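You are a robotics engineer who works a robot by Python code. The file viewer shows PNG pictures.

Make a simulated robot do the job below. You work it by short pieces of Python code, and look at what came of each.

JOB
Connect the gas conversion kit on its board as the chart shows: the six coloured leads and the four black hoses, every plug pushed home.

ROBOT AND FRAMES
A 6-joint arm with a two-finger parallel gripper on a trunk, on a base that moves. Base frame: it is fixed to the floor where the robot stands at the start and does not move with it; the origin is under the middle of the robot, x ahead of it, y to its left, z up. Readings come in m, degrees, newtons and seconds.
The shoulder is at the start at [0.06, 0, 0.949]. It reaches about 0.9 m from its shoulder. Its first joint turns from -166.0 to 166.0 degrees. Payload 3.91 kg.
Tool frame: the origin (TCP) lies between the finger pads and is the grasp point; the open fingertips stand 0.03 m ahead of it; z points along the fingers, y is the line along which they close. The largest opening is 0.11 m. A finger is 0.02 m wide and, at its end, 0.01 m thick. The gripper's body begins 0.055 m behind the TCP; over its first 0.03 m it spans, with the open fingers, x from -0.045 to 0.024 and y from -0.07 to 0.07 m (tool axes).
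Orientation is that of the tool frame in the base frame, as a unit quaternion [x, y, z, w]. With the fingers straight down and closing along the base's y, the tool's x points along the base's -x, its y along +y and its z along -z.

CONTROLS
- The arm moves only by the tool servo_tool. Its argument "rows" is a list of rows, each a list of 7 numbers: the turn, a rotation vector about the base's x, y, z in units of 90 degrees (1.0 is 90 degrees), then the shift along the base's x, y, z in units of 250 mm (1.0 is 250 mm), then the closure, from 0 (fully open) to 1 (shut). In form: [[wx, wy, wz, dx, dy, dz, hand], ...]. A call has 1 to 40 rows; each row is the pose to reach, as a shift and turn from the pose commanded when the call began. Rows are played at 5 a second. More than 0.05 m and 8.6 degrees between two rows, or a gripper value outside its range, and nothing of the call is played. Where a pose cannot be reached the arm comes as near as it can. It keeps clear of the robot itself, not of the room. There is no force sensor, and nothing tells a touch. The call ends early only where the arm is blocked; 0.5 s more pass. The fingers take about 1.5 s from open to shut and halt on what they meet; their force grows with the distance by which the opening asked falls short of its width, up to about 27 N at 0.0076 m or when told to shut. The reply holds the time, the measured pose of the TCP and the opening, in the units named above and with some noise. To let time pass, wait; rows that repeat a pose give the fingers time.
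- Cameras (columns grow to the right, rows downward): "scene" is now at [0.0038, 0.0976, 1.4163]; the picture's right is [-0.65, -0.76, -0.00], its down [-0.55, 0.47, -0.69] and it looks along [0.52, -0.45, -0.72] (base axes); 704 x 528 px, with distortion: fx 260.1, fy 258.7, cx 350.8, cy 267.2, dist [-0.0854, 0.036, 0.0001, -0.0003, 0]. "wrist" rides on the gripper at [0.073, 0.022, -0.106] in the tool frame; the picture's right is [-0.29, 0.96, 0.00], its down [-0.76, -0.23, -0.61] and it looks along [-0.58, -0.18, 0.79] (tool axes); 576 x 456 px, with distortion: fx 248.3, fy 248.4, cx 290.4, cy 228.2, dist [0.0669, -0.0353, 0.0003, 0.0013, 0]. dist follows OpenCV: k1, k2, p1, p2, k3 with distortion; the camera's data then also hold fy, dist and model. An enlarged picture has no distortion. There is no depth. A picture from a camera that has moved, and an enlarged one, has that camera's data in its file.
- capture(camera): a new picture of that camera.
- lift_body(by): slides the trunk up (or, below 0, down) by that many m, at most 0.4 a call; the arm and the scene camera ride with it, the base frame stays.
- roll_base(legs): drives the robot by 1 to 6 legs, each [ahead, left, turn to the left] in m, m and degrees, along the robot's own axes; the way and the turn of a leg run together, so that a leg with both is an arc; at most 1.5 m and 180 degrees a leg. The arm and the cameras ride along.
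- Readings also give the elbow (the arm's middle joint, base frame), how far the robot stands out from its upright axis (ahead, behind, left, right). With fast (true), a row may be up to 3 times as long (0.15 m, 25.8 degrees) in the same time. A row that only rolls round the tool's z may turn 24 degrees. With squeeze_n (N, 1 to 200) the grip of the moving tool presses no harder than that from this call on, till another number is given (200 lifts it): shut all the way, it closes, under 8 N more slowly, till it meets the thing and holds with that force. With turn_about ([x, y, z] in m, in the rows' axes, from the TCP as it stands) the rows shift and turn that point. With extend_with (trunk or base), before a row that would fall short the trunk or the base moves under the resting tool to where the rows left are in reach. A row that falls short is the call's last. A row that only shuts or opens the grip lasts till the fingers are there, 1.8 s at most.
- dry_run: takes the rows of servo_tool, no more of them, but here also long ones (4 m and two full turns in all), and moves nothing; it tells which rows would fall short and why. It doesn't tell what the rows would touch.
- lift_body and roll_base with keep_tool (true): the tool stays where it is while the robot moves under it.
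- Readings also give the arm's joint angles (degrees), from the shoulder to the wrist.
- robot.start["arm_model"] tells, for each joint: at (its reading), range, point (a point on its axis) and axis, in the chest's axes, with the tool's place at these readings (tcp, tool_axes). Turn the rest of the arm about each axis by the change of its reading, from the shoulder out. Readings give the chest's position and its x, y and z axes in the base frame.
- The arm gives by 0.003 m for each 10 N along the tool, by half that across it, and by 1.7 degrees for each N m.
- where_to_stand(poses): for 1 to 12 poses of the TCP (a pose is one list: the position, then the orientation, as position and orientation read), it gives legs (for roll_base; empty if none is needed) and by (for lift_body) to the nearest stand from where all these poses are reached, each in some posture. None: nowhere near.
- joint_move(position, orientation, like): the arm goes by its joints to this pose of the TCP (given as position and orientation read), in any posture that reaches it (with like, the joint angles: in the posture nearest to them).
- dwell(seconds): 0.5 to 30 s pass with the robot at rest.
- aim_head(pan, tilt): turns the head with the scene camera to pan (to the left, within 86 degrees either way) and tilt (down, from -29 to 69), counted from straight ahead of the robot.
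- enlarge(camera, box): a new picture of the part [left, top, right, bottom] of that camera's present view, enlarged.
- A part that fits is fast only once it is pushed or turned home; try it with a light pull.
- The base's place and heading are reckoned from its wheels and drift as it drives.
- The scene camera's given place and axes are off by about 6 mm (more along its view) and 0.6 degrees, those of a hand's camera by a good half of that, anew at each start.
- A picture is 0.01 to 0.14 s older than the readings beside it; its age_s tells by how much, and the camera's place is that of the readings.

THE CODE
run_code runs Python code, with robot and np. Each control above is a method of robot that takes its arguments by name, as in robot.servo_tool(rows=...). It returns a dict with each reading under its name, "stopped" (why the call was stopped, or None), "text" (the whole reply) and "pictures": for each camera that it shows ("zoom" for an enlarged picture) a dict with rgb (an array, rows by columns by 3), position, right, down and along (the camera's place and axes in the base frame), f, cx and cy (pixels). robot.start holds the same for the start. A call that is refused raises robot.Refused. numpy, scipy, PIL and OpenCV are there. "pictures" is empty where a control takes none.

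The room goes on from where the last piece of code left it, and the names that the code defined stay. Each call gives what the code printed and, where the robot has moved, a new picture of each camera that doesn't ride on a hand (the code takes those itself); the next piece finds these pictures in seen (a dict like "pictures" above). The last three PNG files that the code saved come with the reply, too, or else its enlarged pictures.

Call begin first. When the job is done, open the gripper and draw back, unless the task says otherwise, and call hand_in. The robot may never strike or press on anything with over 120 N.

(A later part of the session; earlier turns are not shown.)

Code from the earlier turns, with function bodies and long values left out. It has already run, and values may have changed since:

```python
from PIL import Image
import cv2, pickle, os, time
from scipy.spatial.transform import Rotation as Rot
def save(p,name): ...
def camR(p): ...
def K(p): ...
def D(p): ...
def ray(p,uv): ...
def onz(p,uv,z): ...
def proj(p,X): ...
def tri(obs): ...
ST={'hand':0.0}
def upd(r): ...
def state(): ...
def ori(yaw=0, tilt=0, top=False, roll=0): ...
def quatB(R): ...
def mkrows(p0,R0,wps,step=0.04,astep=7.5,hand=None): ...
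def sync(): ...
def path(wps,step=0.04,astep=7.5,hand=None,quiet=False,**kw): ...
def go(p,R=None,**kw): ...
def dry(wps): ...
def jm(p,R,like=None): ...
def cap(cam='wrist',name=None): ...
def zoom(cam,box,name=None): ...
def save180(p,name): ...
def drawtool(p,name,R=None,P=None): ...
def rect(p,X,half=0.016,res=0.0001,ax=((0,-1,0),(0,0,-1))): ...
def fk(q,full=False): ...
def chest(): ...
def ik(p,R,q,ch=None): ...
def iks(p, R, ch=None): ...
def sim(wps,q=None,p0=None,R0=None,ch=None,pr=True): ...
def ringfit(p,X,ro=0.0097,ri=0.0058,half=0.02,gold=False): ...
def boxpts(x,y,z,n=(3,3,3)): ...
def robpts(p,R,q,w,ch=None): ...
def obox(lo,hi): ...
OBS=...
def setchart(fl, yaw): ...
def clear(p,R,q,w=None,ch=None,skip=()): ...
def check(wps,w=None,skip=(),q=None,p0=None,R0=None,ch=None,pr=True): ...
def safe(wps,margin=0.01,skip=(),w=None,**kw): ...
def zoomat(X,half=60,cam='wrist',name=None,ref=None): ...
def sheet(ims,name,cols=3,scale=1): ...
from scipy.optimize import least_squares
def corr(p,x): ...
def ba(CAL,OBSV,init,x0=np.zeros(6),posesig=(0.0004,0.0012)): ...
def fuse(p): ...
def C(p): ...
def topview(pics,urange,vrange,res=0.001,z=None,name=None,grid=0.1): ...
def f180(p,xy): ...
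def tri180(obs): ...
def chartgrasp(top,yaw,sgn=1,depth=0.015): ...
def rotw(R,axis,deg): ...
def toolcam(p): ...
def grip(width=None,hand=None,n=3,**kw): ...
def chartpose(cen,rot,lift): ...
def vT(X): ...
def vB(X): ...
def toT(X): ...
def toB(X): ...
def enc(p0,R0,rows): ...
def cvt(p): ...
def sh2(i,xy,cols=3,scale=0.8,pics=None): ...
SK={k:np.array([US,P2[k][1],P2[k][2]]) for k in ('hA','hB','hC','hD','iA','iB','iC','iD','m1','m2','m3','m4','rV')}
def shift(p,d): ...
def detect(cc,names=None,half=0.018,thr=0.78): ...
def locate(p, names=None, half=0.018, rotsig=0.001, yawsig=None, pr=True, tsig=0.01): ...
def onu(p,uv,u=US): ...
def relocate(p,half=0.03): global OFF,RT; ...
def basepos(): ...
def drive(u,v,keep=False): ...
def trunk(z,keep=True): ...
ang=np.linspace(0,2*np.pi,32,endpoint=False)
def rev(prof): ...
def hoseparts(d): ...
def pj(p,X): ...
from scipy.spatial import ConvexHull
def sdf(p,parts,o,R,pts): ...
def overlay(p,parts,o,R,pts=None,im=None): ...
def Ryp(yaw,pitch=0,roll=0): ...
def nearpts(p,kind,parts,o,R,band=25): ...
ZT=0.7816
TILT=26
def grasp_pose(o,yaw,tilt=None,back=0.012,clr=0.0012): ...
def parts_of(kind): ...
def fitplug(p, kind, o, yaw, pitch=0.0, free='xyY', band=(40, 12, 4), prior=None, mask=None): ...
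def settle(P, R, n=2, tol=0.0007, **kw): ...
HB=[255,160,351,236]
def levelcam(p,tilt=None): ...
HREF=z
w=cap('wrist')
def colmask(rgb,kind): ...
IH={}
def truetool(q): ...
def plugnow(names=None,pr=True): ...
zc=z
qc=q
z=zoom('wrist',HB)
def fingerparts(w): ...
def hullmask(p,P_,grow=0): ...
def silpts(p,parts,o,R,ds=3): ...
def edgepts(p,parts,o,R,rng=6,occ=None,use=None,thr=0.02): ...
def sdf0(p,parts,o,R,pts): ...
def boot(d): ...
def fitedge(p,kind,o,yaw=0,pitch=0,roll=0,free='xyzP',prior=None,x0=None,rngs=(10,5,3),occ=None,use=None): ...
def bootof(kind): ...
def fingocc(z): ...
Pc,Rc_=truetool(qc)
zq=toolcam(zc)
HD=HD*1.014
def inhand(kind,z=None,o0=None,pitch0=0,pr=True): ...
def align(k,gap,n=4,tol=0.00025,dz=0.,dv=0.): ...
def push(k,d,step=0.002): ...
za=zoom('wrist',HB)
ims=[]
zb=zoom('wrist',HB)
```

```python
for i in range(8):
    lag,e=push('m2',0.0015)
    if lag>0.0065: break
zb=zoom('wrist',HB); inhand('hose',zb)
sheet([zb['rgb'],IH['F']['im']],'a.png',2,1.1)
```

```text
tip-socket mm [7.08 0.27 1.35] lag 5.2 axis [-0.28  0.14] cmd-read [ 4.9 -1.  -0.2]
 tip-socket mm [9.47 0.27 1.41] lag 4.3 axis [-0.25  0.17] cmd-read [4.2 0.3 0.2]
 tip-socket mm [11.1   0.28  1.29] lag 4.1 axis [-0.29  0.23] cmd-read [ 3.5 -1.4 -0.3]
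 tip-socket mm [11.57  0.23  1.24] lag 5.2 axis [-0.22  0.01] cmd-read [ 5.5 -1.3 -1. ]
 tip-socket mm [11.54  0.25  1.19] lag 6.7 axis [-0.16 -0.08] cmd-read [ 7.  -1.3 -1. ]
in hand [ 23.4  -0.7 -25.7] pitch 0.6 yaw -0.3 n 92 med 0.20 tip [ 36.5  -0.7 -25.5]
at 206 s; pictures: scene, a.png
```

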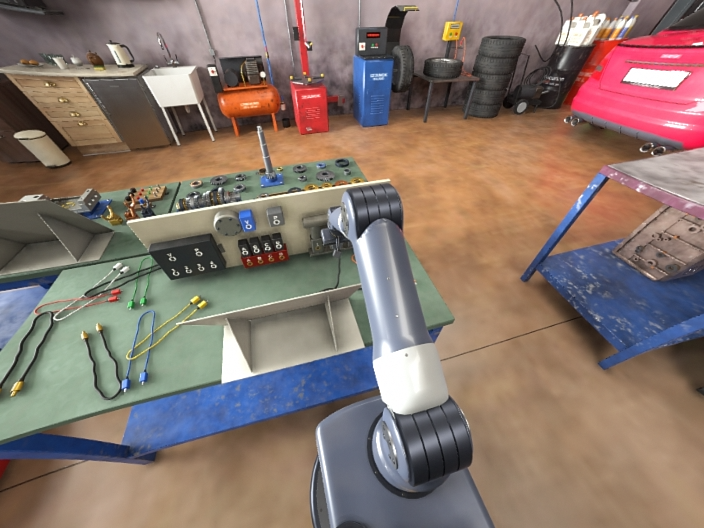

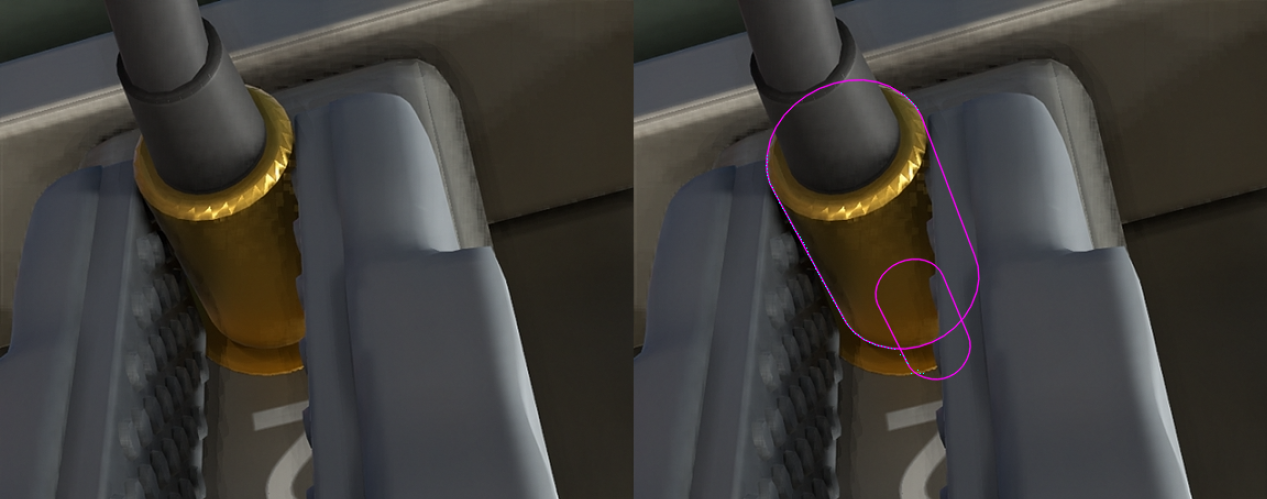

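```python
push('m2',-0.0065,step=0.003); push('m2',-0.0015); push('m2',0.0015)
grip(0.024,n=4)
P,R=ST['pc'].copy(),ST['Rc'].copy()
go(P-R[:,2]*0.03+[-0.004,0,0],step=0.01)
safe([((0.72,-0.55,0.95),ori(0,20))],hand=0.3,w=0.077,skip=[]); state()
za=zoomat(SK['m2']+[-0.01,0,0],50)
safe([((0.725,-0.565,0.93),ori(-75,10))],w=0.077); state()
zb=zoomat(SK['m2']+[-0.01,0,0],50)
w=cap('wrist')
sheet([za['rgb'][::-1,::-1],zb['rgb'][::-1,::-1],w['rgb'][::-1,::-1]],'a.png',3,0.85)
```

```text
tip-socket mm [11.42  0.24  1.42] lag 0.3 axis [-0.3   0.83] cmd-read [ 0.8 -1.4 -0.6]
 tip-socket mm [11.31  0.3   1.46] lag -1.1 axis [-0.29  1.08] cmd-read [-0.5 -1.3 -0.5]
 tip-socket mm [11.39  0.34  1.44] lag 0.3 axis [-0.41  0.91] cmd-read [ 1.  -1.5 -0.5]
at [ 0.7319 -0.531   0.887 ] err mm [ 0.8 -0.1 -1.9] deg [-0.19 -0.09 -0.17] w 0.0236 q [1.2, 58.5, 0.0, 64.0, 0.7, 31.1, -1.8]
at [ 0.7216 -0.5503  0.9503] err mm [ 1.6 -0.3  0.3] deg [ 0.07 -0.25  0.08] w 0.0773 q [3.2, 53.5, 0.0, 59.7, 1.6, 46.7, -4.2]
sim ok maxerr 0.0000 min [  1.  54.   0.  39. -10.  47.  -4.] max [ 3. 65.  0. 60.  2. 73. 76.] end [  1.  65.   0.  39. -10.  73.  76.] maxstep 5.0
  clear mm [('fing-man', -17), ('body-man', 0), ('body-board', 20), ('cam-man', 30)]
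Traceback (most recent call last):
  File "code49", line 8, in <module>
    safe([((0.725,-0.565,0.93),ori(-75,10))],w=0.077); state()
    ~~~~^^^^^^^^^^^^^^^^^^^^^^^^^^^^^^^^^^^^^^^^^^^^^
  File "code16", line 52, in safe
    check(wps,w,skip); raise RuntimeError('unsafe path')
                       ^^^^^^^^^^^^^^^^^^^^^^^^^^^^^^^^^
RuntimeError: unsafe path
at 213 s; pictures: scene, 346_zoom.png, 349_zoom.png, 355_zoom.png
```

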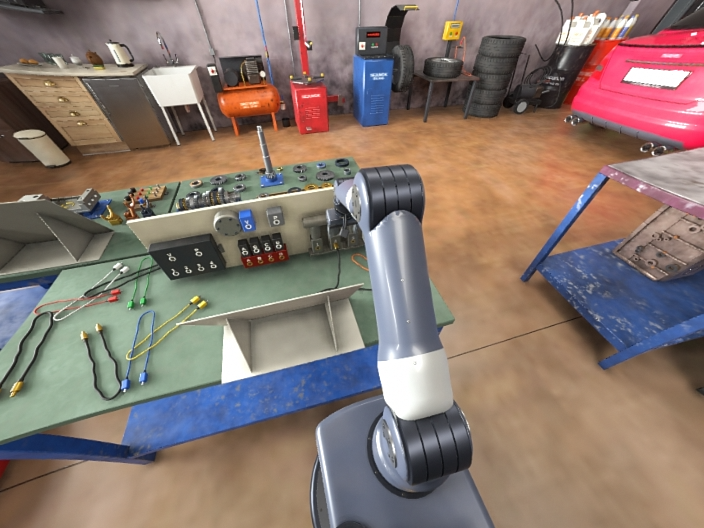

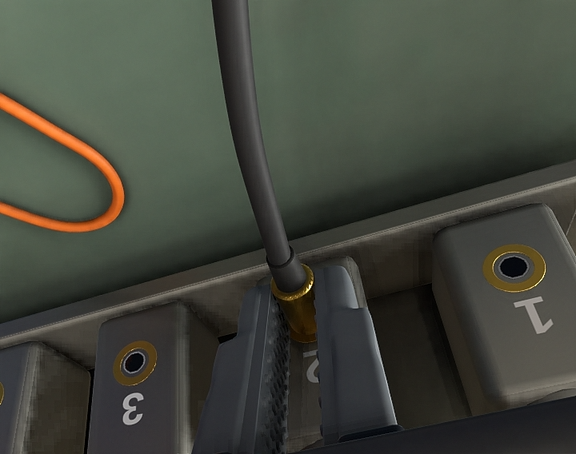

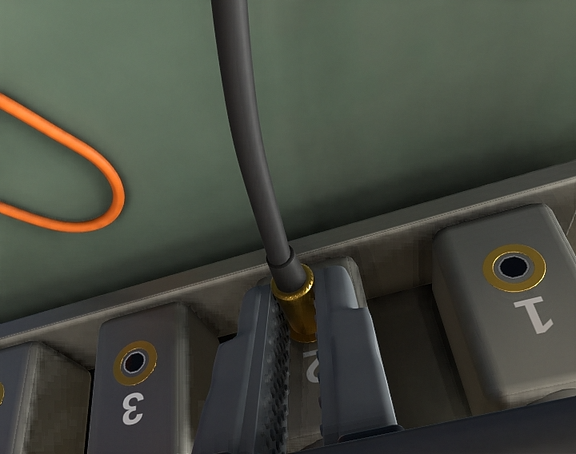

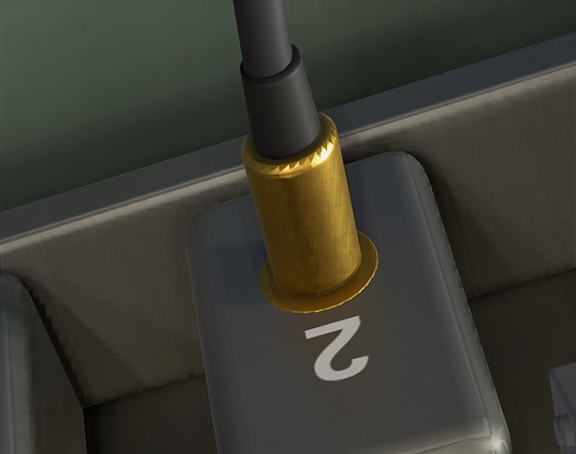

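```python
def samecam(z,q):
    out=dict(z)
    for k in('position','right','down','along'): out[k]=q[k]
    return out
def seat(k,kind,z=None,pr=True):
    state(); ref=cap('wrist')
    p=zoomat(SK[k],165,ref=ref); o=locate(p,[a for a in SK if a!=k],pr=False)
    z=zoomat(SK[k]+[-0.012,0,0],48,ref=ref); q=samecam(z,o[0])
    F=fitedge(q,kind,SK[k]+[-0.0003,0,0],free='xyz' if kind=='hose' else 'xyzR',prior=[0.01,0.0002,0.0001,0,0,0.3],rngs=(12,6,3),use=[0])
    if pr: print('seat',k,'offset mm',np.round((F['o']-SK[k])*1000,2),'n',F['n'],'med %.2f'%F['med'],'roll %.1f'%F['roll'])
    F['q']=q
    return F
F=seat('m2','hose'); q=F['q']
HD0=HD.copy()
for it in range(2):
    pts=edgepts(q,hoseparts(HD),F['o'],np.eye(3),4,hullmask(q,boot(HD)+F['o'],5),[0])
    def res(y):
        d=HD.copy(); d[0],d[1]=y[0],y[1]; return sdf0(q,hoseparts(d),SK['m2']+[y[2],y[3],0],np.eye(3),pts)
    s=least_squares(res,[HD[0],HD[1],0,0],x_scale=0.001,loss='cauchy'); print(s.x*1000,np.median(np.abs(s.fun)))
safe([((0.62,-0.60,1.08),ori(0,0)),((0.50,-0.62,1.12),ori(0,0))],hand=0.0,w=0.11); state()
w=cap('wrist'); z=zoom('wrist',[100,0,460,284])
t,_=topview([z,w],(0.3,0.85),(-0.85,-0.25),0.001)
sheet([F['im'],t],'a.png',2)
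```

```text
seat m2 offset mm [-0.01  0.19  0.01] n 115 med 0.27 roll 0.0
[24.1137  6.9209 -0.0621  0.1844] 0.30807870222736256
[24.1137  6.9209 -0.0621  0.1844] 0.30807870222736256
at [ 0.5    -0.6185  1.1185] err mm [ 0.   1.5 -1.5] deg [-0.02  0.11 -0.19] w 0.1102 q [13.4, 21.7, 0.0, 78.4, 0.1, 79.9, -13.4]
at 216 s; pictures: scene, a.png
```

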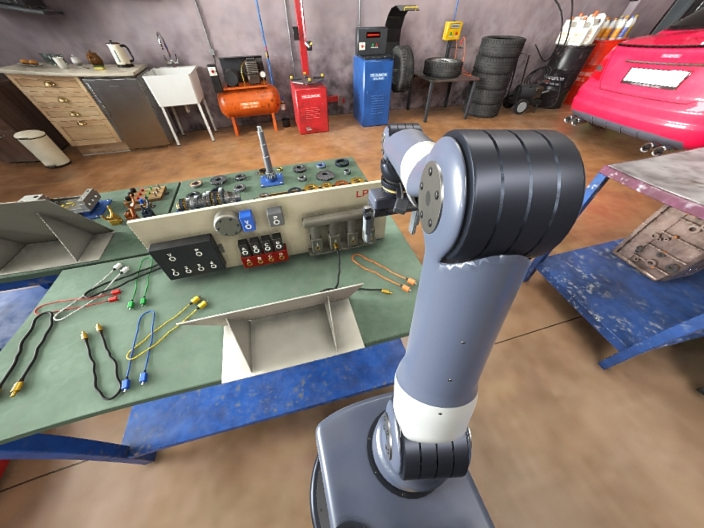

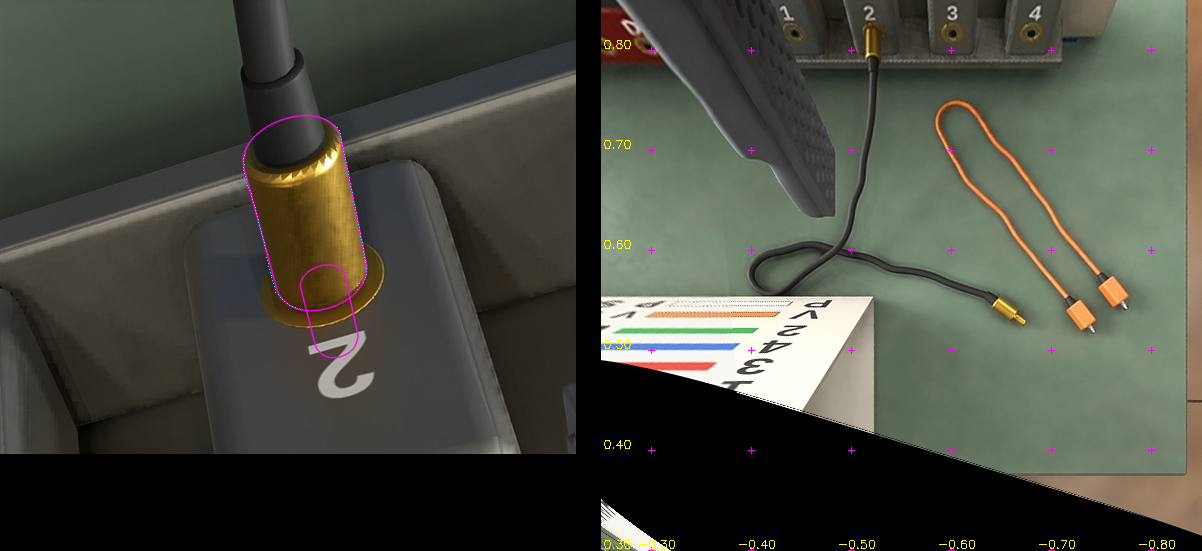

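```python
HD=np.array([0.0241,0.00698,0.0131,0.00344,0.0010,0.0012])
OBS['table']=obox((0.355,-0.835,0.74),(0.97,0.56,ZT))
def look(cu,cv_,yaw=0,h=0.2,ext=0.16,tilt=0,name='a.png',res=0.0005,hand=None,grid=0.05):
    R=ori(yaw,tilt); P=np.array([cu,cv_,ZT+h])
    safe([(P,R)],hand=hand,w=None if hand is None else max(ST['w'],0.11*(1-hand))); state()
    w=cap('wrist'); z=zoom('wrist',[110,0,470,284])
    t,_=topview([z,w],(cu-ext,cu+ext),(cv_-ext,cv_+ext),res,name=name,grid=grid)
    return z,t
z,t=look(0.61,-0.47,-90,0.2)
```

```text
at [ 0.6106 -0.4691  0.9809] err mm [ 0.6  0.9 -0.7] deg [-0.06  0.32 -0.4 ] w 0.1102 q [-5.3, 44.9, 0.0, 67.4, 0.0, 67.9, 95.5]
at 219 s; pictures: scene, a.png
```

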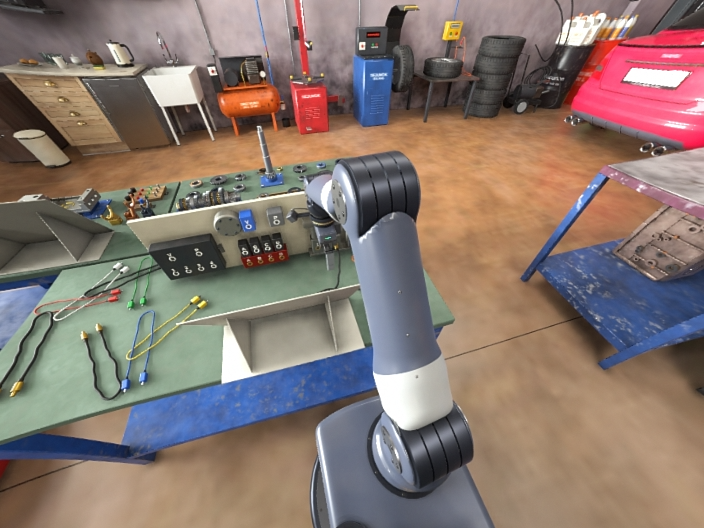

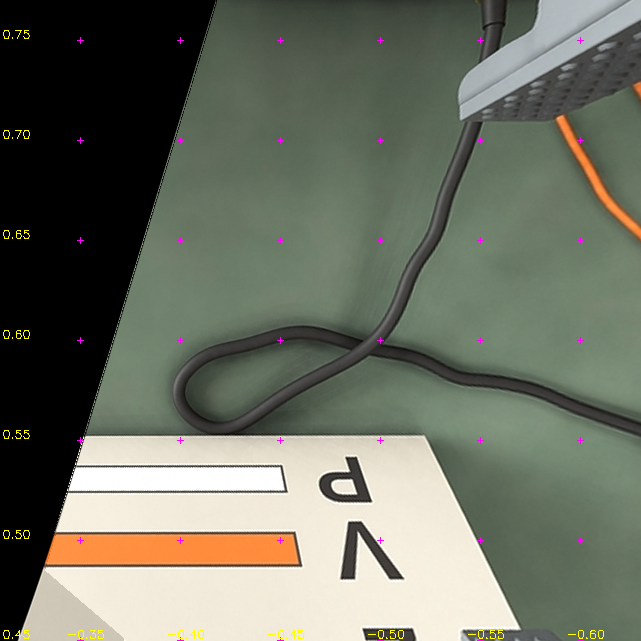

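```python
def pinch(u,v,yaw,open_=0.022,h=0.0012,tilt=0,skip=()):
    R=ori(yaw,tilt); P=np.array([u,v,ZT+h+0.01*abs(np.sin(np.radians(tilt)))])-0.03*R[:,2]
    hnd=1-open_/0.11
    safe([(P+[0,0,0.06],R)],hand=hnd,w=max(ST['w'],open_),skip=skip); grip(open_,n=2)
    safe([(P+[0,0,0.008],R)],step=0.02,margin=0.002,quiet=True,skip=skip); settle(P+[0,0,0.008],R,n=1)
    go(ST['pc']+[0,0,-0.008],step=0.004,quiet=True)
    grip(hand=1.0,n=3); state(); print('pinched',ST['w'],np.round((ST['p']-P)*1000,1))
    return P,R
P,R=pinch(0.601,-0.438,-78)
w0_=cap('wrist')
safe([(P+[0.005,0.01,0.012],R)],step=0.008,margin=0.0)
safe([((0.64,-0.34,P[2]+0.012),ori(-85,0))],step=0.012); w1_=cap('wrist')
safe([((0.675,-0.27,P[2]+0.012),ori(-90,0))],step=0.012); w2_=cap('wrist')
sheet([w0_['rgb'],w1_['rgb'],w2_['rgb']],'a.png',3,0.8)
z=zoom('scene',[220,220,420,370],'b.png')
```

```text
at [ 0.6033 -0.4352  0.8727] err mm [ 2.3  2.8 -0.1] deg [0.05 0.1  0.19] w 0.0359 q [-8.9, 54.1, 0.0, 72.0, 0.1, 54.0, 86.6]
settled err [-1.4 -2.1  0.3] [ 0.    0.   -0.29]
pinched 0.0059 [-0.8 -1.4  0.5]
at [ 0.6043 -0.4261  0.8241] err mm [-1.7  1.9 -0.7] deg [-0.1   0.05 -0.29] w 0.0059 q [-9.9, 59.6, 0.0, 71.2, 0.0, 49.2, 88.1]
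at [ 0.639  -0.3392  0.8248] err mm [-1.   0.8  0. ] deg [-0.35  0.09  0.26] w 0.0059 q [-17.9, 66.2, 0.0, 56.5, -0.3, 57.3, 102.9]
at [ 0.6757 -0.2733  0.8245] err mm [ 0.7 -3.3 -0.3] deg [-0.35  0.1   0.43] w 0.0059 q [-22.5, 75.2, 0.0, 36.8, -0.3, 68.1, 112.1]
at 232 s; pictures: scene, a.png, b.png
```

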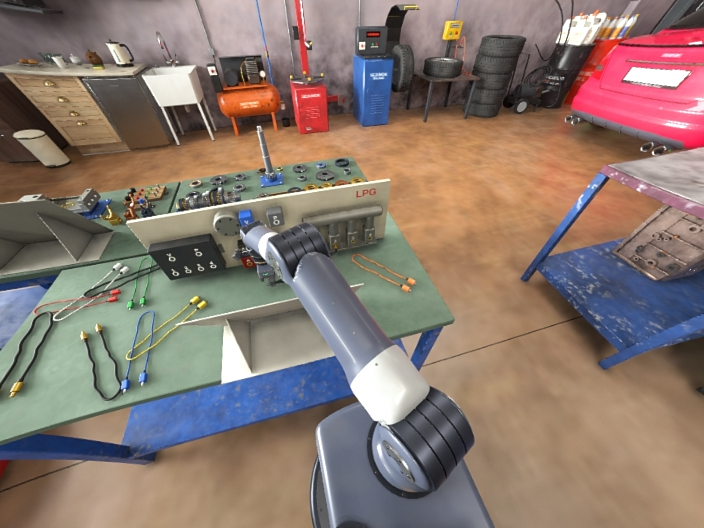

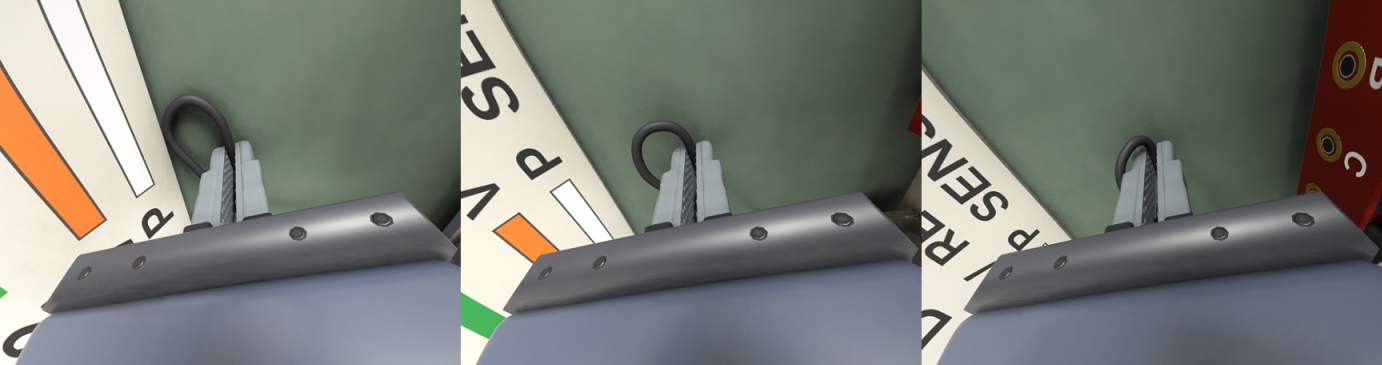

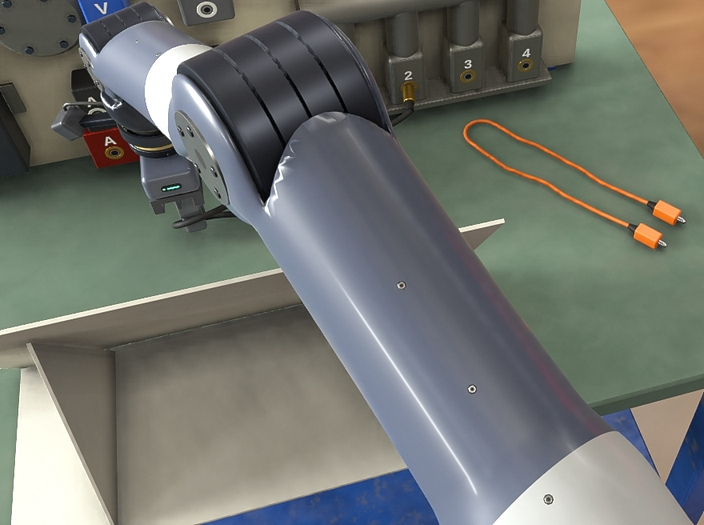

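```python
safe([((0.67,-0.29,P[2]+0.002),ori(-90,0))],step=0.01,margin=0.0)
grip(0.02,n=3)
go(ST['pc']+[0,0,0.08],step=0.02)
z,t=look(0.65,-0.41,-90,0.24,ext=0.2,hand=0.0,res=0.0006)
```

```text
at [ 0.669  -0.288   0.8127] err mm [-1.   2.  -2.1] deg [-0.09  0.07  0.11] w 0.0059 q [-21.3, 74.3, 0.0, 40.9, 0.0, 64.8, 111.2]
at [ 0.6702 -0.2892  0.8921] err mm [ 0.2  0.8 -2.7] deg [-0.25  0.04  0.17] w 0.0199 q [-21.2, 67.2, 0.0, 40.8, -0.1, 72.1, 111.1]
at [ 0.6498 -0.4087  1.0218] err mm [-0.2  1.3  0.2] deg [ 0.03 -0.16 -0.15] w 0.11 q [-10.9, 49.3, 0.0, 52.0, 0.0, 78.4, 101.0]
at 237 s; pictures: scene, a.png
```

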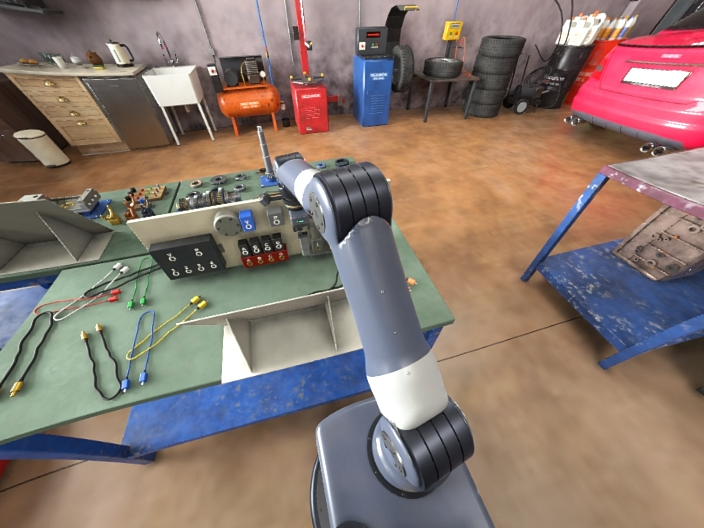

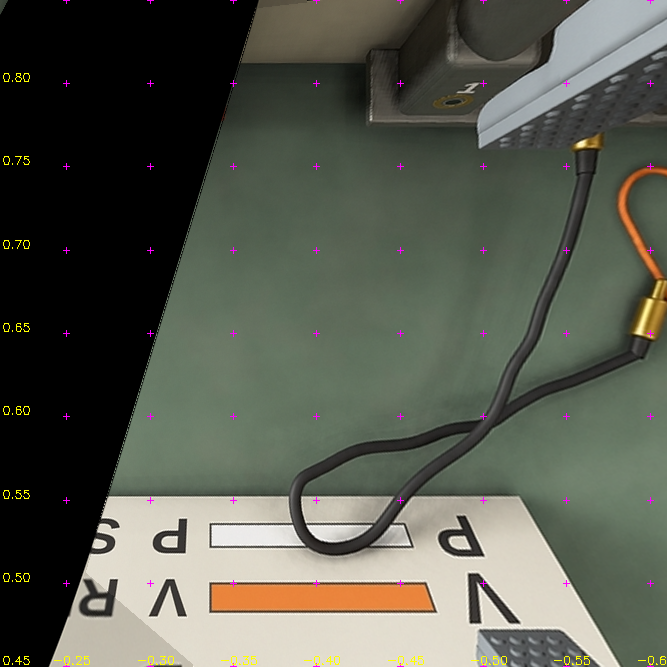

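```python
def axz(kind): return ZT+(HD[1] if kind=='hose' else LD[2]/2)-0.0003
def findplug(kind,o,yaw,half=60,band=(60,25,8),free='xyY',pr=True,pitch=0):
    state(); z=zoomat(np.array(o)-0.005*np.array([np.cos(np.radians(yaw)),np.sin(np.radians(yaw)),0]),half); q=C(z)
    occ=fingocc(z)
    F=fitplug(q,kind,np.array(o,float),yaw,pitch,free='xyY',band=band,mask=lambda pts: occ[pts[:,1].astype(int),pts[:,0].astype(int)]==0) if band else dict(o=np.array(o,float),yaw=yaw)
    F=fitedge(q,kind,F['o'],F['yaw'],pitch,free=free,prior=[0.01,0.01,0.001,0.3,0.1,0.1],occ=occ,rngs=(8,4,3),use=None if kind=='hose' else [0])
    if pr: print('plug',F['o'],'yaw %.1f pitch %.1f roll %.1f n %d med %.2f'%(F['yaw'],F['pitch'],F['roll'],F['n'],F['med']))
    return F
OPEN=0.027
def hover(kind,u,v,yaw,via=(),h=0.055,tilt=None,**kw):
    o=np.array([u,v,axz(kind)]); Pg,Rg=grasp_pose(o,yaw,tilt)
    safe(list(via)+[(Pg+[0,0,h],Rg)],hand=1-0.06/0.11,w=max(ST['w'],0.06),quiet=True)
    return findplug(kind,o,yaw,**kw)
def pick(kind,F,tilt=None,lift=0.03,back=0.0125,open_=None,margin=0.003):
    open_=open_ or OPEN
    Pg,Rg=grasp_pose(F['o'],F['yaw'],tilt,back)
    ST['hand']=1-open_/0.11
    safe([(Pg+[0,0,0.035],Rg),(Pg+[0,0,0.02],Rg)],w=open_,quiet=True,step=0.012,margin=margin); grip(open_,n=2)
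    F2=findplug(kind,F['o'],F['yaw'],half=50,band=None)
    if np.linalg.norm(F2['o']-F['o'])>0.004 or abs(F2['yaw']-F['yaw'])>4: 
        sheet([F['im'],F2['im']],'a.png',2); raise RuntimeError('fits differ')
    o=(F['o']+F2['o']*2)/3; yaw=(F['yaw']+2*F2['yaw'])/3
    Pg,Rg=grasp_pose(o,yaw,tilt,back)
    e1=ST['pc']-ST['p']
    go(Pg+[0,0,0.007]+0.5*e1,Rg,step=0.007,quiet=True); state(); e2=ST['pc']-ST['p']
    go(Pg+0.4*(e1+e2),Rg,step=0.004,quiet=True); state()
    grip(hand=1.0,n=3); state(); print('picked w',ST['w'],'err',np.round((ST['p']-Pg)*1000,1),'q',ST['q'])
    oN=Ryp(np.radians(yaw)).T@(o-ST['p']); oN[1]=-0.0009
    go(ST['pc']+[0,0,lift],step=0.01,quiet=True); state()
    IH['o0']=np.array([0.0131+back,-0.0009,-0.0262+(axz(kind)-axz('hose'))])
    return F2,oN
F=hover('hose',0.673,-0.603,-15,via=[((0.66,-0.55,0.98),ori(-40,15))])
w=cap('wrist'); sheet([F['im'],w['rgb']],'a.png',2)
```

```text
plug [ 0.6759 -0.6026  0.7883] yaw 5.1 pitch 0.0 roll 0.0 n 113 med 1.34
at 240 s; pictures: scene, a.png
```

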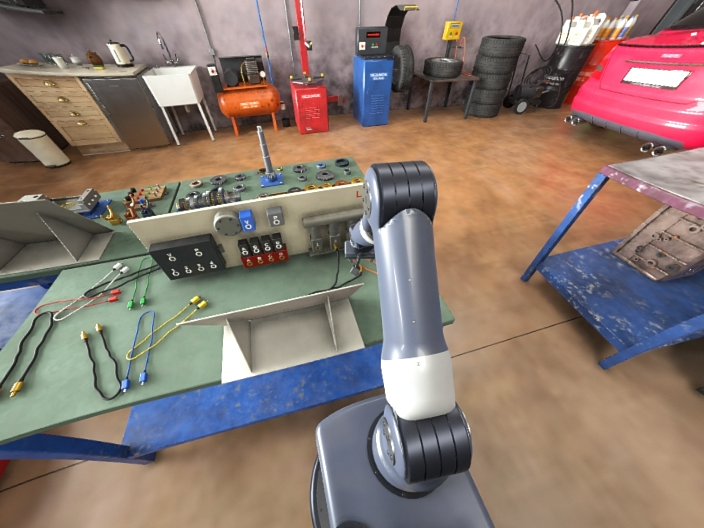

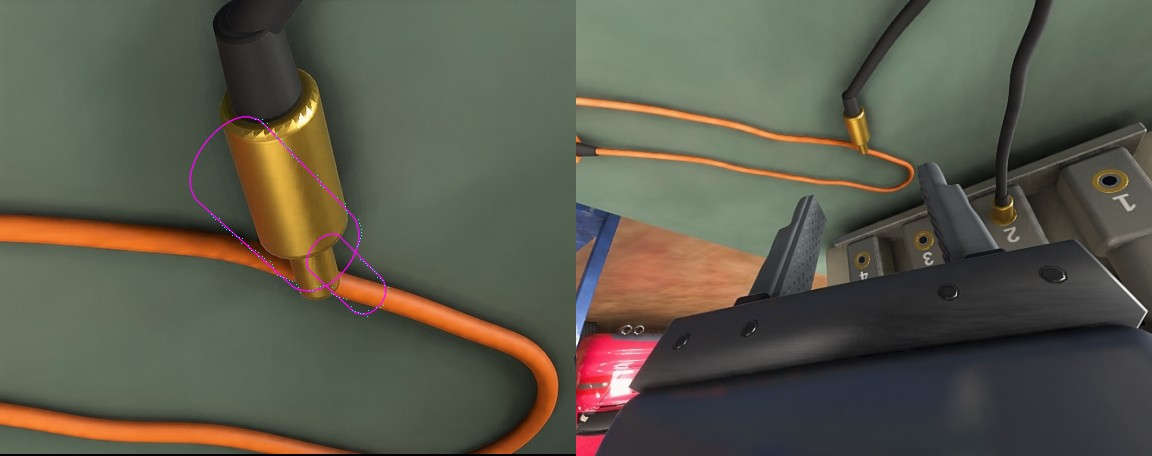

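```python
def plugness(rgb,kind):
    f=cv2.GaussianBlur(rgb.astype(np.float32),(0,0),1.0); r,g,b=f[...,0],f[...,1],f[...,2]; s=f.sum(2)+30; hue=(g-b)/np.maximum(r-b,1)
    if kind=='hose': m=((r-b)/s>0.10)&(hue>0.52)&(hue<0.98)
    elif kind=='yellow': m=((r-b)/s>0.16)&(hue>0.6)&(hue<1.1)
    elif kind=='orange': m=((r-b)/s>0.14)&(hue>0.2)&(hue<0.55)
    elif kind=='red': m=((r-g)/s>0.14)&(hue<0.2)
    elif kind=='blue': m=((b-r)/s>0.14)
    elif kind=='green': m=((g-r)/s>0.16)&((g-b)/s>0.08)
    elif kind=='white': m=(f.min(2)>110)&((f.max(2)-f.min(2))/s<0.05)&(r>g*0.96)
    return m.astype(np.float32)
def coarse(q,kind,o,yaw,dyaw=30,rad=0.02,pitch=0):
    M=cv2.resize(plugness(q['rgb'],kind),None,fx=0.5,fy=0.5,interpolation=cv2.INTER_AREA); parts=parts_of(kind); best=None; o=np.array(o,float)
    if kind!='hose': parts=parts[:1]
    for it in range(2):
        best=None
        for y in yaw+np.arange(-dyaw,dyaw+0.1,4 if it==0 else 2):
            R_=Ryp(np.radians(y),np.radians(pitch)); uvs=[pj(q,P_@R_.T+o)/2 for P_ in parts]; lo=np.floor(np.concatenate(uvs).min(0))-8; hi=np.ceil(np.concatenate(uvs).max(0))+8
            T=np.zeros((int(hi[1]-lo[1]),int(hi[0]-lo[0])),np.uint8)
            for uv in uvs: cv2.fillConvexPoly(T,np.round(uv[ConvexHull(uv).vertices]-lo).astype(np.int32),1)
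            Tt=(2.0*T-cv2.dilate(T,np.ones((13,13),np.uint8))).astype(np.float32)
            pad=60; Cc=cv2.matchTemplate(cv2.copyMakeBorder(M-0.3,pad,pad,pad,pad,cv2.BORDER_CONSTANT,value=0),Tt,cv2.TM_CCORR)/T.sum()
            jj,ii=np.mgrid[:Cc.shape[0],:Cc.shape[1]]; dx=ii-pad-lo[0]; dy=jj-pad-lo[1]
            rpx=rad*q['f']/np.linalg.norm(o-q['position'])/2; Cc=np.where(np.hypot(dx,dy)<rpx,Cc,-9)
            j,i=np.unravel_index(Cc.argmax(),Cc.shape)
            if best is None or Cc[j,i]>best[0]: best=(Cc[j,i],y,2*np.array([dx[j,i],dy[j,i]]))
        mid=o-0.01*np.array([np.cos(np.radians(best[1])),np.sin(np.radians(best[1])),0])
        o=o+onz(q,pj(q,mid[None])[0]+best[2],o[2])-mid; yaw=best[1]; dyaw=6; rad=0.004
    return o,yaw,best[0]
def findplug(kind,o,yaw,half=60,band=True,free='xyY',pr=True,pitch=0,dyaw=30,rad=0.018):
    state(); z=zoomat(np.array(o)-0.005*np.array([np.cos(np.radians(yaw)),np.sin(np.radians(yaw)),0]),half); q=C(z)
    occ=fingocc(z); sc=0
    o,yaw,sc=coarse(q,kind,o,yaw,dyaw if band else 4,rad if band else 0.004,pitch)
    F=fitedge(q,kind,o,yaw,pitch,free=free,prior=[0.01,0.01,0.001,0.3,0.1,0.1],occ=occ,rngs=(6,4,3),use=None if kind=='hose' else [0])
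    F['q']=q
    if pr: print('plug',F['o'],'yaw %.1f pitch %.1f roll %.1f n %d med %.2f score %.2f'%(F['yaw'],F['pitch'],F['roll'],F['n'],F['med'],sc))
    return F
F=findplug('hose',[0.673,-0.603,axz('hose')],-15)
Fp=findplug('hose',F['o'],F['yaw'],free='xyzYP',band=False)
sheet([F['im'],Fp['im']],'a.png',2)
```

```text
plug [ 0.6696 -0.6024  0.7883] yaw -19.6 pitch 0.0 roll 0.0 n 161 med 0.37 score 0.54
plug [ 0.6704 -0.6028  0.7873] yaw -19.7 pitch -1.0 roll 0.0 n 158 med 0.20 score 0.53
at 241 s; pictures: scene, a.png
```

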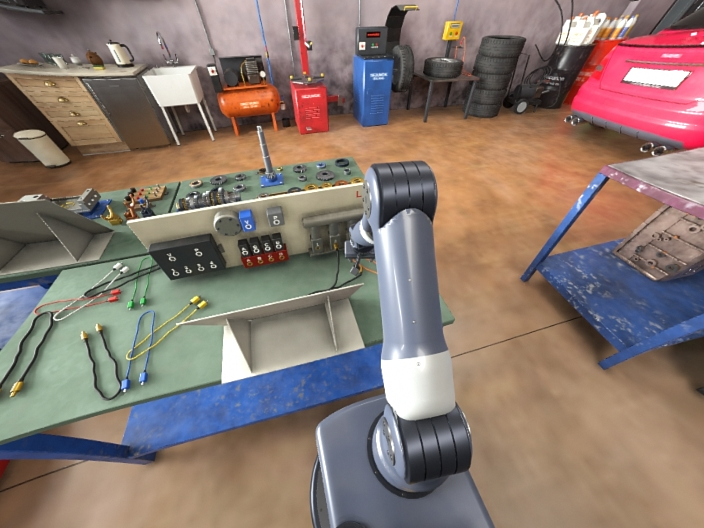

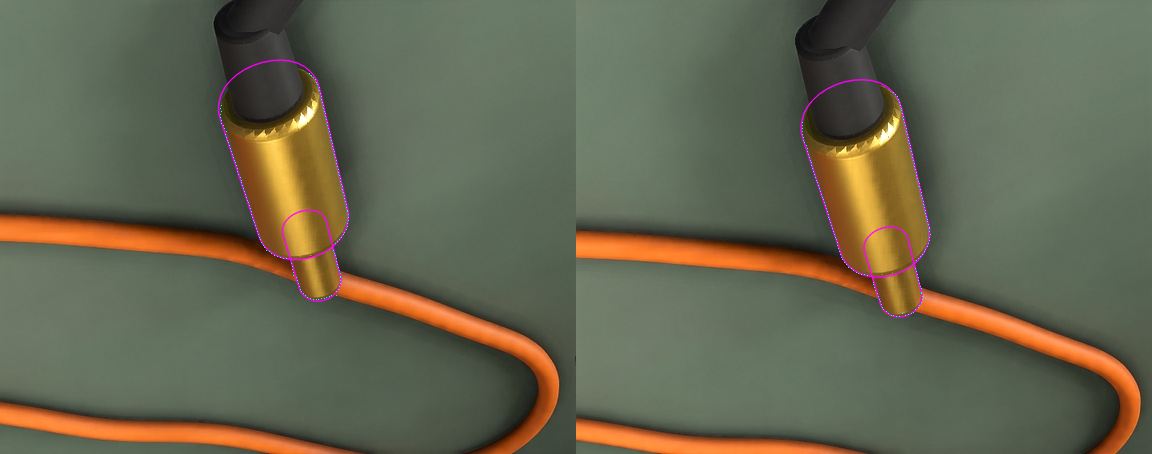

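```python
F2,oN=pick('hose',F)
def inhand(kind,z=None,o0=None,pitch0=0,pr=True):
    z=z or zoom('wrist',HB); o0=IH['o0'] if o0 is None else o0
    q=levelcam(z); occ=fingocc(z); best=None
    for dx,dp in [(0,0),(0.002,0),(-0.002,0),(0,4),(0,-4)]:
        F=fitedge(q,kind,o0+[dx,0,0],0,pitch0+dp,x0=np.r_[o0,0,0,0],free='xyzPY',prior=[0.0015,0.0003,0.001,0.01,0.08,0.1],occ=occ,rngs=(10,5,3,3),use=None)
        if F is None: continue
        F['sc']=F['n']/(F['med']+0.3)
        if best is None or F['sc']>best['sc']*1.1: best=F
    F=best
    R0=ori(0,TILT); Lp=HD[2] if kind=='hose' else LD[3]
    IH.update(kind=kind,o=R0.T@F['o'],ax=R0.T@F['R'][:,0],Lp=Lp,F=F,z=z)
    if pr: print('in hand',np.round(F['o']*1000,1),'pitch %.1f yaw %.1f n %d med %.2f'%(F['pitch'],F['yaw'],F['n'],F['med']),'tip',np.round((F['o']+Lp*F['R'][:,0])*1000,1))
    return F
print(oN); Fa=inhand('hose')
safe([((0.67,-0.60,0.96),ori(0,TILT)),((0.68,-0.45,0.99),ori(0,TILT)),((0.68,-0.32,0.95),ori(0,TILT))],step=0.02); state()
Fb=inhand('hose'); w=cap('wrist'); z=zoom('scene',[200,220,400,370])
sheet([Fa['im'],Fb['im'],w['rgb'],z['rgb']],'a.png',2,0.85)
```

```text
plug [ 0.669  -0.6021  0.7883] yaw -19.3 pitch 0.0 roll 0.0 n 175 med 0.74 score 0.46
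picked w 0.0119 err [-0.2  0.6  0.5] q [5.2, 58.4, 0.0, 82.5, -24.9, 15.1, 36.8]
[ 0.026  -0.0009 -0.0263]
in hand [ 26.8  -0.7 -26.6] pitch 0.0 yaw 0.1 n 84 med 0.63 tip [ 39.9  -0.7 -26.6]
at [ 0.6794 -0.3186  0.9493] err mm [-0.6  1.4 -0.7] deg [0.02 0.16 0.11] w 0.0119 q [-21.2, 50.8, 0.0, 66.6, -14.2, 39.0, 30.3]
in hand [ 26.5  -0.6 -26.5] pitch 1.0 yaw -0.1 n 84 med 0.59 tip [ 39.6  -0.6 -26.2]
at 254 s; pictures: scene, a.png
```

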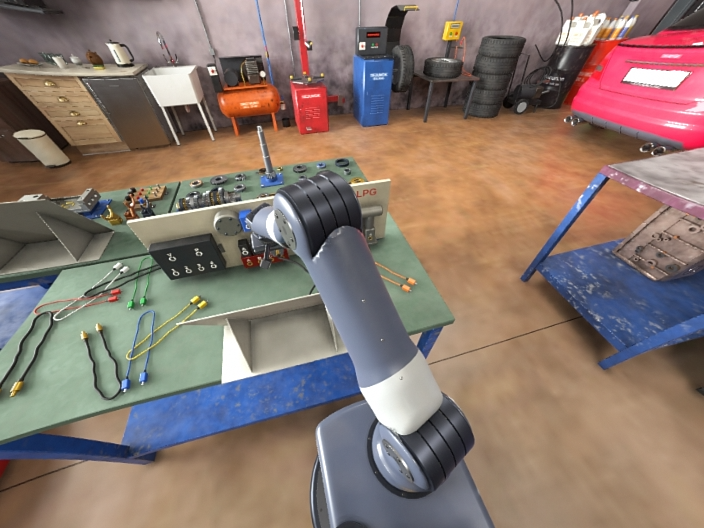

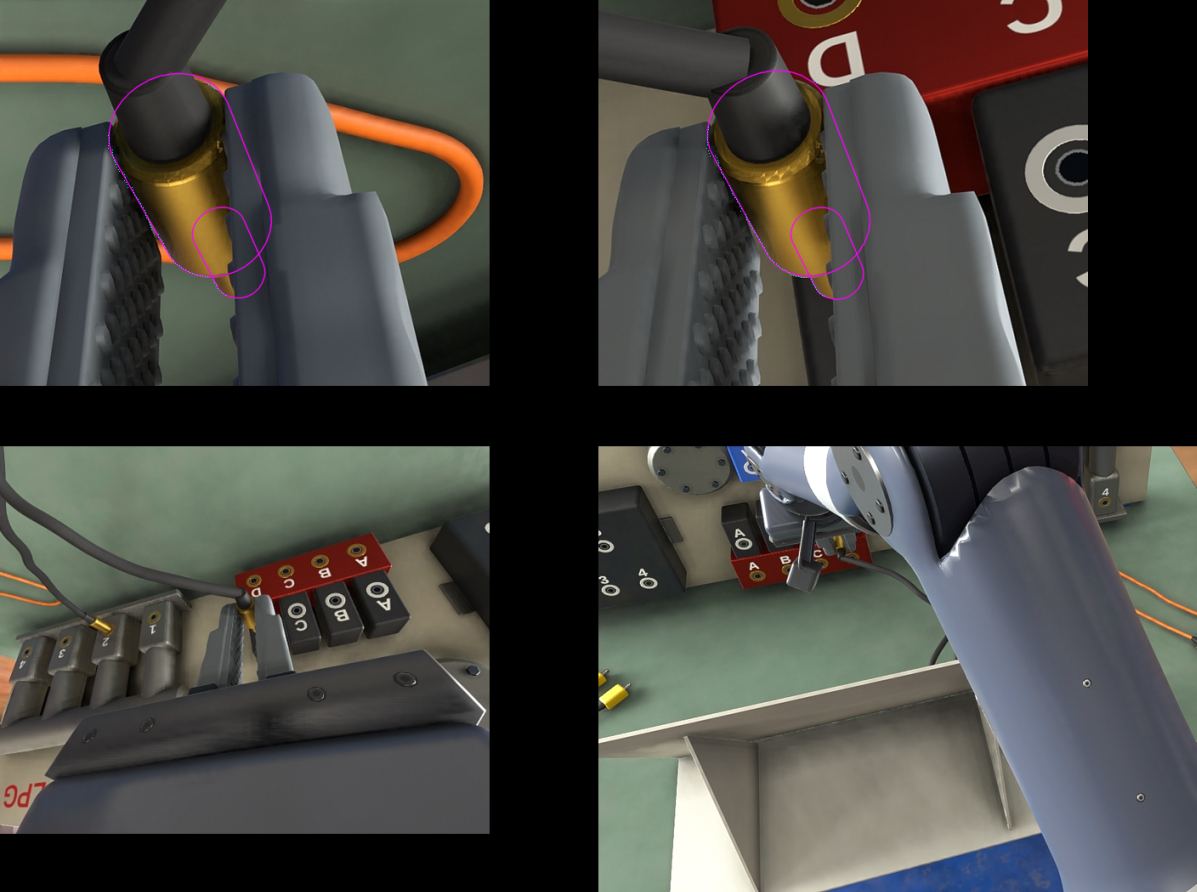

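```python
def prepose(k,gap):
    R=ori(0,TILT); return SK[k]+[-gap,0,0]-R@(IH['o']+IH['Lp']*IH['ax']),R
def push(k,d,step=0.002,dv=0,dz=0):
    go(ST['pc']+[d,dv,dz],step=step,quiet=True); ST['adv']+=d
    tip,ax,P,R,q=plugnow([a for a in SK if a!=k],pr=False)
    lag=ST['tip0'][0]+ST['adv']-tip[0]
    print('  tip',np.round((tip-SK[k])*1000,1),'lag %.1f'%(lag*1000),'ax',np.round(np.degrees(ax[1:]),1))
    return lag,tip-SK[k]
def enter(k):
    P,R=prepose(k,0.018); safe([(P,R)],step=0.015,quiet=True,margin=0.008); state(); inhand(IH['kind'],o0=IH['F']['o'],pitch0=IH['F']['pitch'])
    align(k,0.005,n=4,tol=0.0005)
    ST['za']=zoom('wrist',HB)
    push(k,0.005); lag,e=push(k,0.003)
    if e[0]<0.0012 and lag<0.0025: lag,e=push(k,0.0015)
    if e[0]<0.0012:
        zb=zoom('wrist',HB); go(ST['pc']+[-0.009,0,0],step=0.004,quiet=True); sheet([ST['za']['rgb'],zb['rgb']],'a.png',2,1.2)
        raise RuntimeError('did not enter')
    return e
def home(k,maxlag=0.0075):
    Lp=IH['Lp']; prev=-1; e=None; lag=0
    for i in range(14):
        rem=Lp-(e[0] if e is not None else 0.003)
        d=0.003 if rem>0.004 and lag<0.0045 else 0.0015
        lag,e=push(k,d)
        if e[0]>Lp-0.0018 and e[0]-prev<0.0003 and lag>0.004: break
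        if lag>maxlag: break
        prev=e[0]
    ST['lag']=lag; ST['depth']=e[0]
    return lag,e
def release(k,open_=0.024):
    push(k,-(ST['lag']+0.001),step=0.003); 
    go(ST['pc']+[0.001,0,0],quiet=True)
    grip(open_,n=3)
    P,R=ST['pc'].copy(),ST['Rc'].copy()
    path([(P-R[:,2]*0.03+[-0.004,0,0],R)],step=0.012,quiet=True)
    safe([(SK[k]+[-0.055,-0.018,0.11],ori(0,20))],hand=0.3,w=0.077,quiet=True); grip(0.077,n=2)
    return seat(k,IH['kind'])
enter('hD'); home('hD')
zb=zoom('wrist',HB); sheet([ST['za']['rgb'],zb['rgb']],'a.png',2)
```

```text
in hand [ 26.9  -0.7 -26.5] pitch -0.3 yaw 0.2 n 80 med 0.69 tip [ 40.   -0.7 -26.6]
locate ['hB', 'hC'] shift mm [ 0.8 -0.7 -0.4] deg [ 0.  0. -0.] rms px 0.08
 tip err mm [-12.21  -0.35  -0.71] axis deg [ 0.29 -0.18] cmd-read [ 0.7 -0.5 -0.2]
 tip err mm [-0.03  0.91  0.14] axis deg [ 0.32 -0.14] cmd-read [ 1.3 -0.9  0.7]
 tip err mm [-0.21  0.2   0.03] axis deg [-0.19 -0.31] cmd-read [ 1.1 -1.3  0.8]
  tip [-1.3 -0.6 -0.7] lag 1.1 ax [-0.3 -0.2]
  tip [1.5 0.1 0.6] lag 1.3 ax [-0.2 -0.1]
  tip [4.7 0.1 0.6] lag 1.1 ax [-0.2 -0.2]
  tip [5.9 0.1 0.2] lag 2.9 ax [-0.2 -0.5]
  tip [ 6.8 -0.  -0.3] lag 5.0 ax [-0.2 -0.8]
  tip [ 7.4 -0.  -0.6] lag 5.9 ax [-0.2 -1.1]
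  tip [ 9.2 -0.1 -0.3] lag 5.6 ax [-0.2 -0.9]
  tip [11.  -0.1 -0.4] lag 5.3 ax [-0.3 -1. ]
  tip [10.9 -0.1 -0.4] lag 6.9 ax [-0.3 -1. ]
  tip [11.1 -0.  -0.5] lag 8.2 ax [-0.3 -1.2]
at 270 s; pictures: scene, a.png
```

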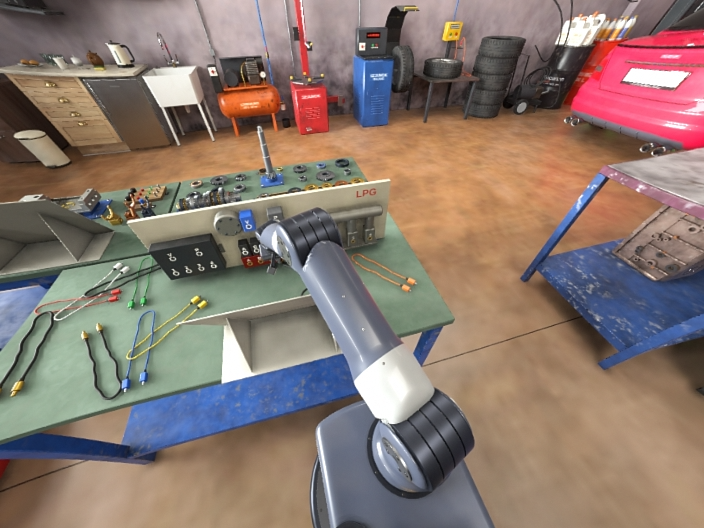

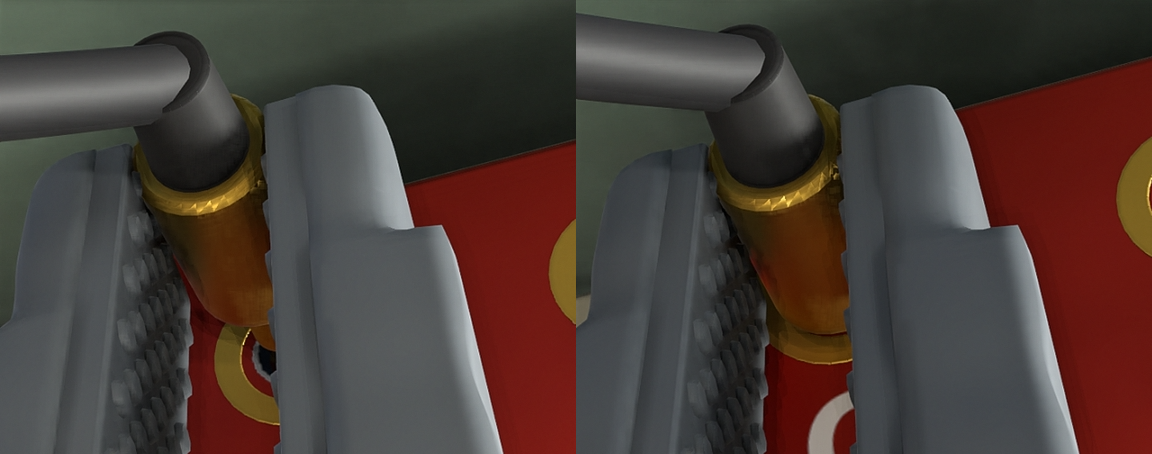

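```python
F=release('hD'); w=cap('wrist')
sheet([F['im'],w['rgb']],'a.png',2)
```

```text
tip [11.3 -0.  -0.5] lag -1.1 ax [-0.3 -0.3]
seat hD offset mm [-0.29  0.02  0.01] n 119 med 0.36 roll 0.0
at 276 s; pictures: scene, a.png
```

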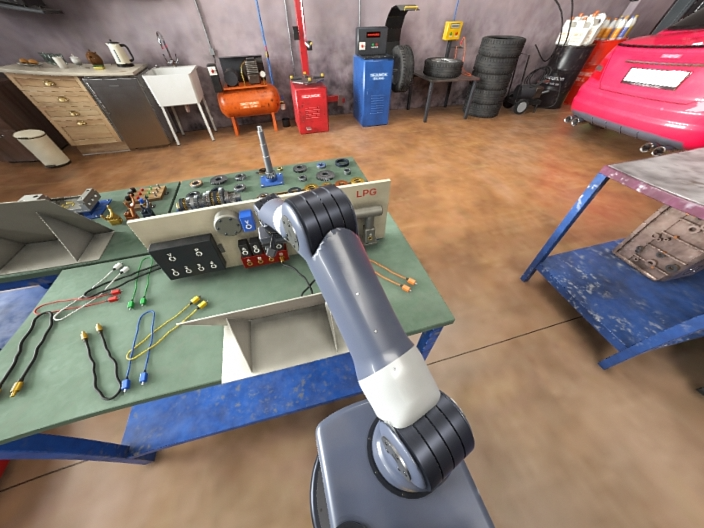

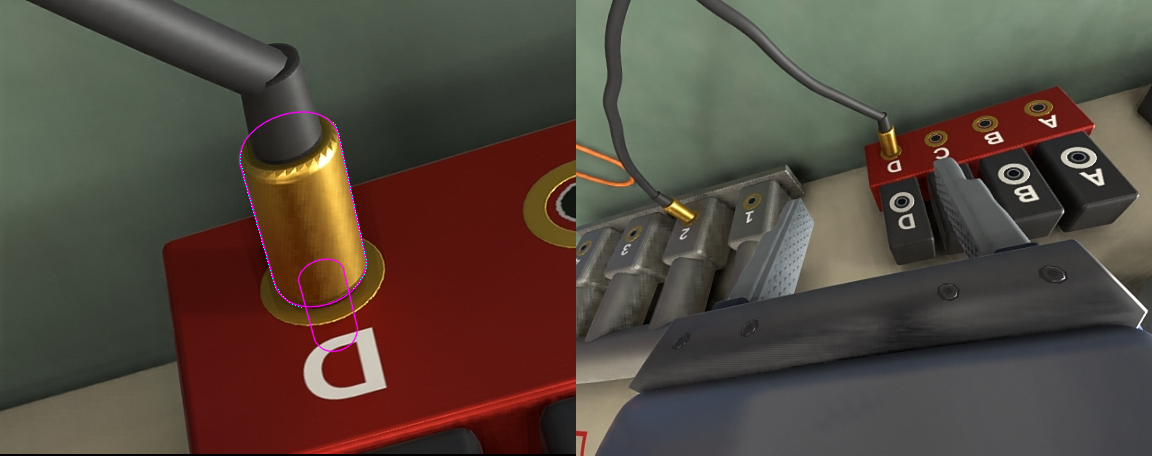

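```python
DONE=['m2','hD']
def axz(kind): return ZT-0.0011+(HD[1] if kind=='hose' else LD[2]/2)-0.0003
safe([((0.66,-0.45,1.02),ori(0,10))],hand=0.0,w=0.11)
PV2=[]
for P,R in [((0.52,-0.75,0.87),ori(-20,0)),((0.52,-0.75,0.87),ori(-70,5)),((0.53,-0.74,0.87),ori(-150,10)),((0.53,-0.76,0.87),ori(50,0))]:
    safe([(P+np.array([0,0,0.08]),R),(P,R)],quiet=True); state(); PV2.append(zoomat((0.545,-0.748,0.79),70))
sheet([c['rgb'] for c in PV2],'a.png',2,1)
```

```text
at [ 0.6594 -0.4485  1.0201] err mm [-0.6  1.5  0.1] deg [ 0.27 -0.34 -0.02] w 0.1098 q [-7.2, 44.2, 0.0, 61.8, -1.2, 63.7, 7.7]
sim BAD maxerr 0.0000 min [ 23.  44.   0.  72.  -9.  51. 132.] max [ 28.  54.   0.  77.   0.  64. 282.] end [ 28.  52.   0.  77.   0.  51. 282.] maxstep 4.0
  clear mm [('fing-table', 58), ('cam-man', 101), ('body-table', 140), ('body-chart', 150)]
Traceback (most recent call last):
  File "code59", line 7, in <module>
    safe([(P+np.array([0,0,0.08]),R),(P,R)],quiet=True); state(); PV2.append(zoomat((0.545,-0.748,0.79),70))
    ~~~~^^^^^^^^^^^^^^^^^^^^^^^^^^^^^^^^^^^^^^^^^^^^^^^
  File "code16", line 52, in safe
    check(wps,w,skip); raise RuntimeError('unsafe path')
                       ^^^^^^^^^^^^^^^^^^^^^^^^^^^^^^^^^
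RuntimeError: unsafe path
at 287 s; pictures: scene, 491_zoom.png, 495_zoom.png, 499_zoom.png
```

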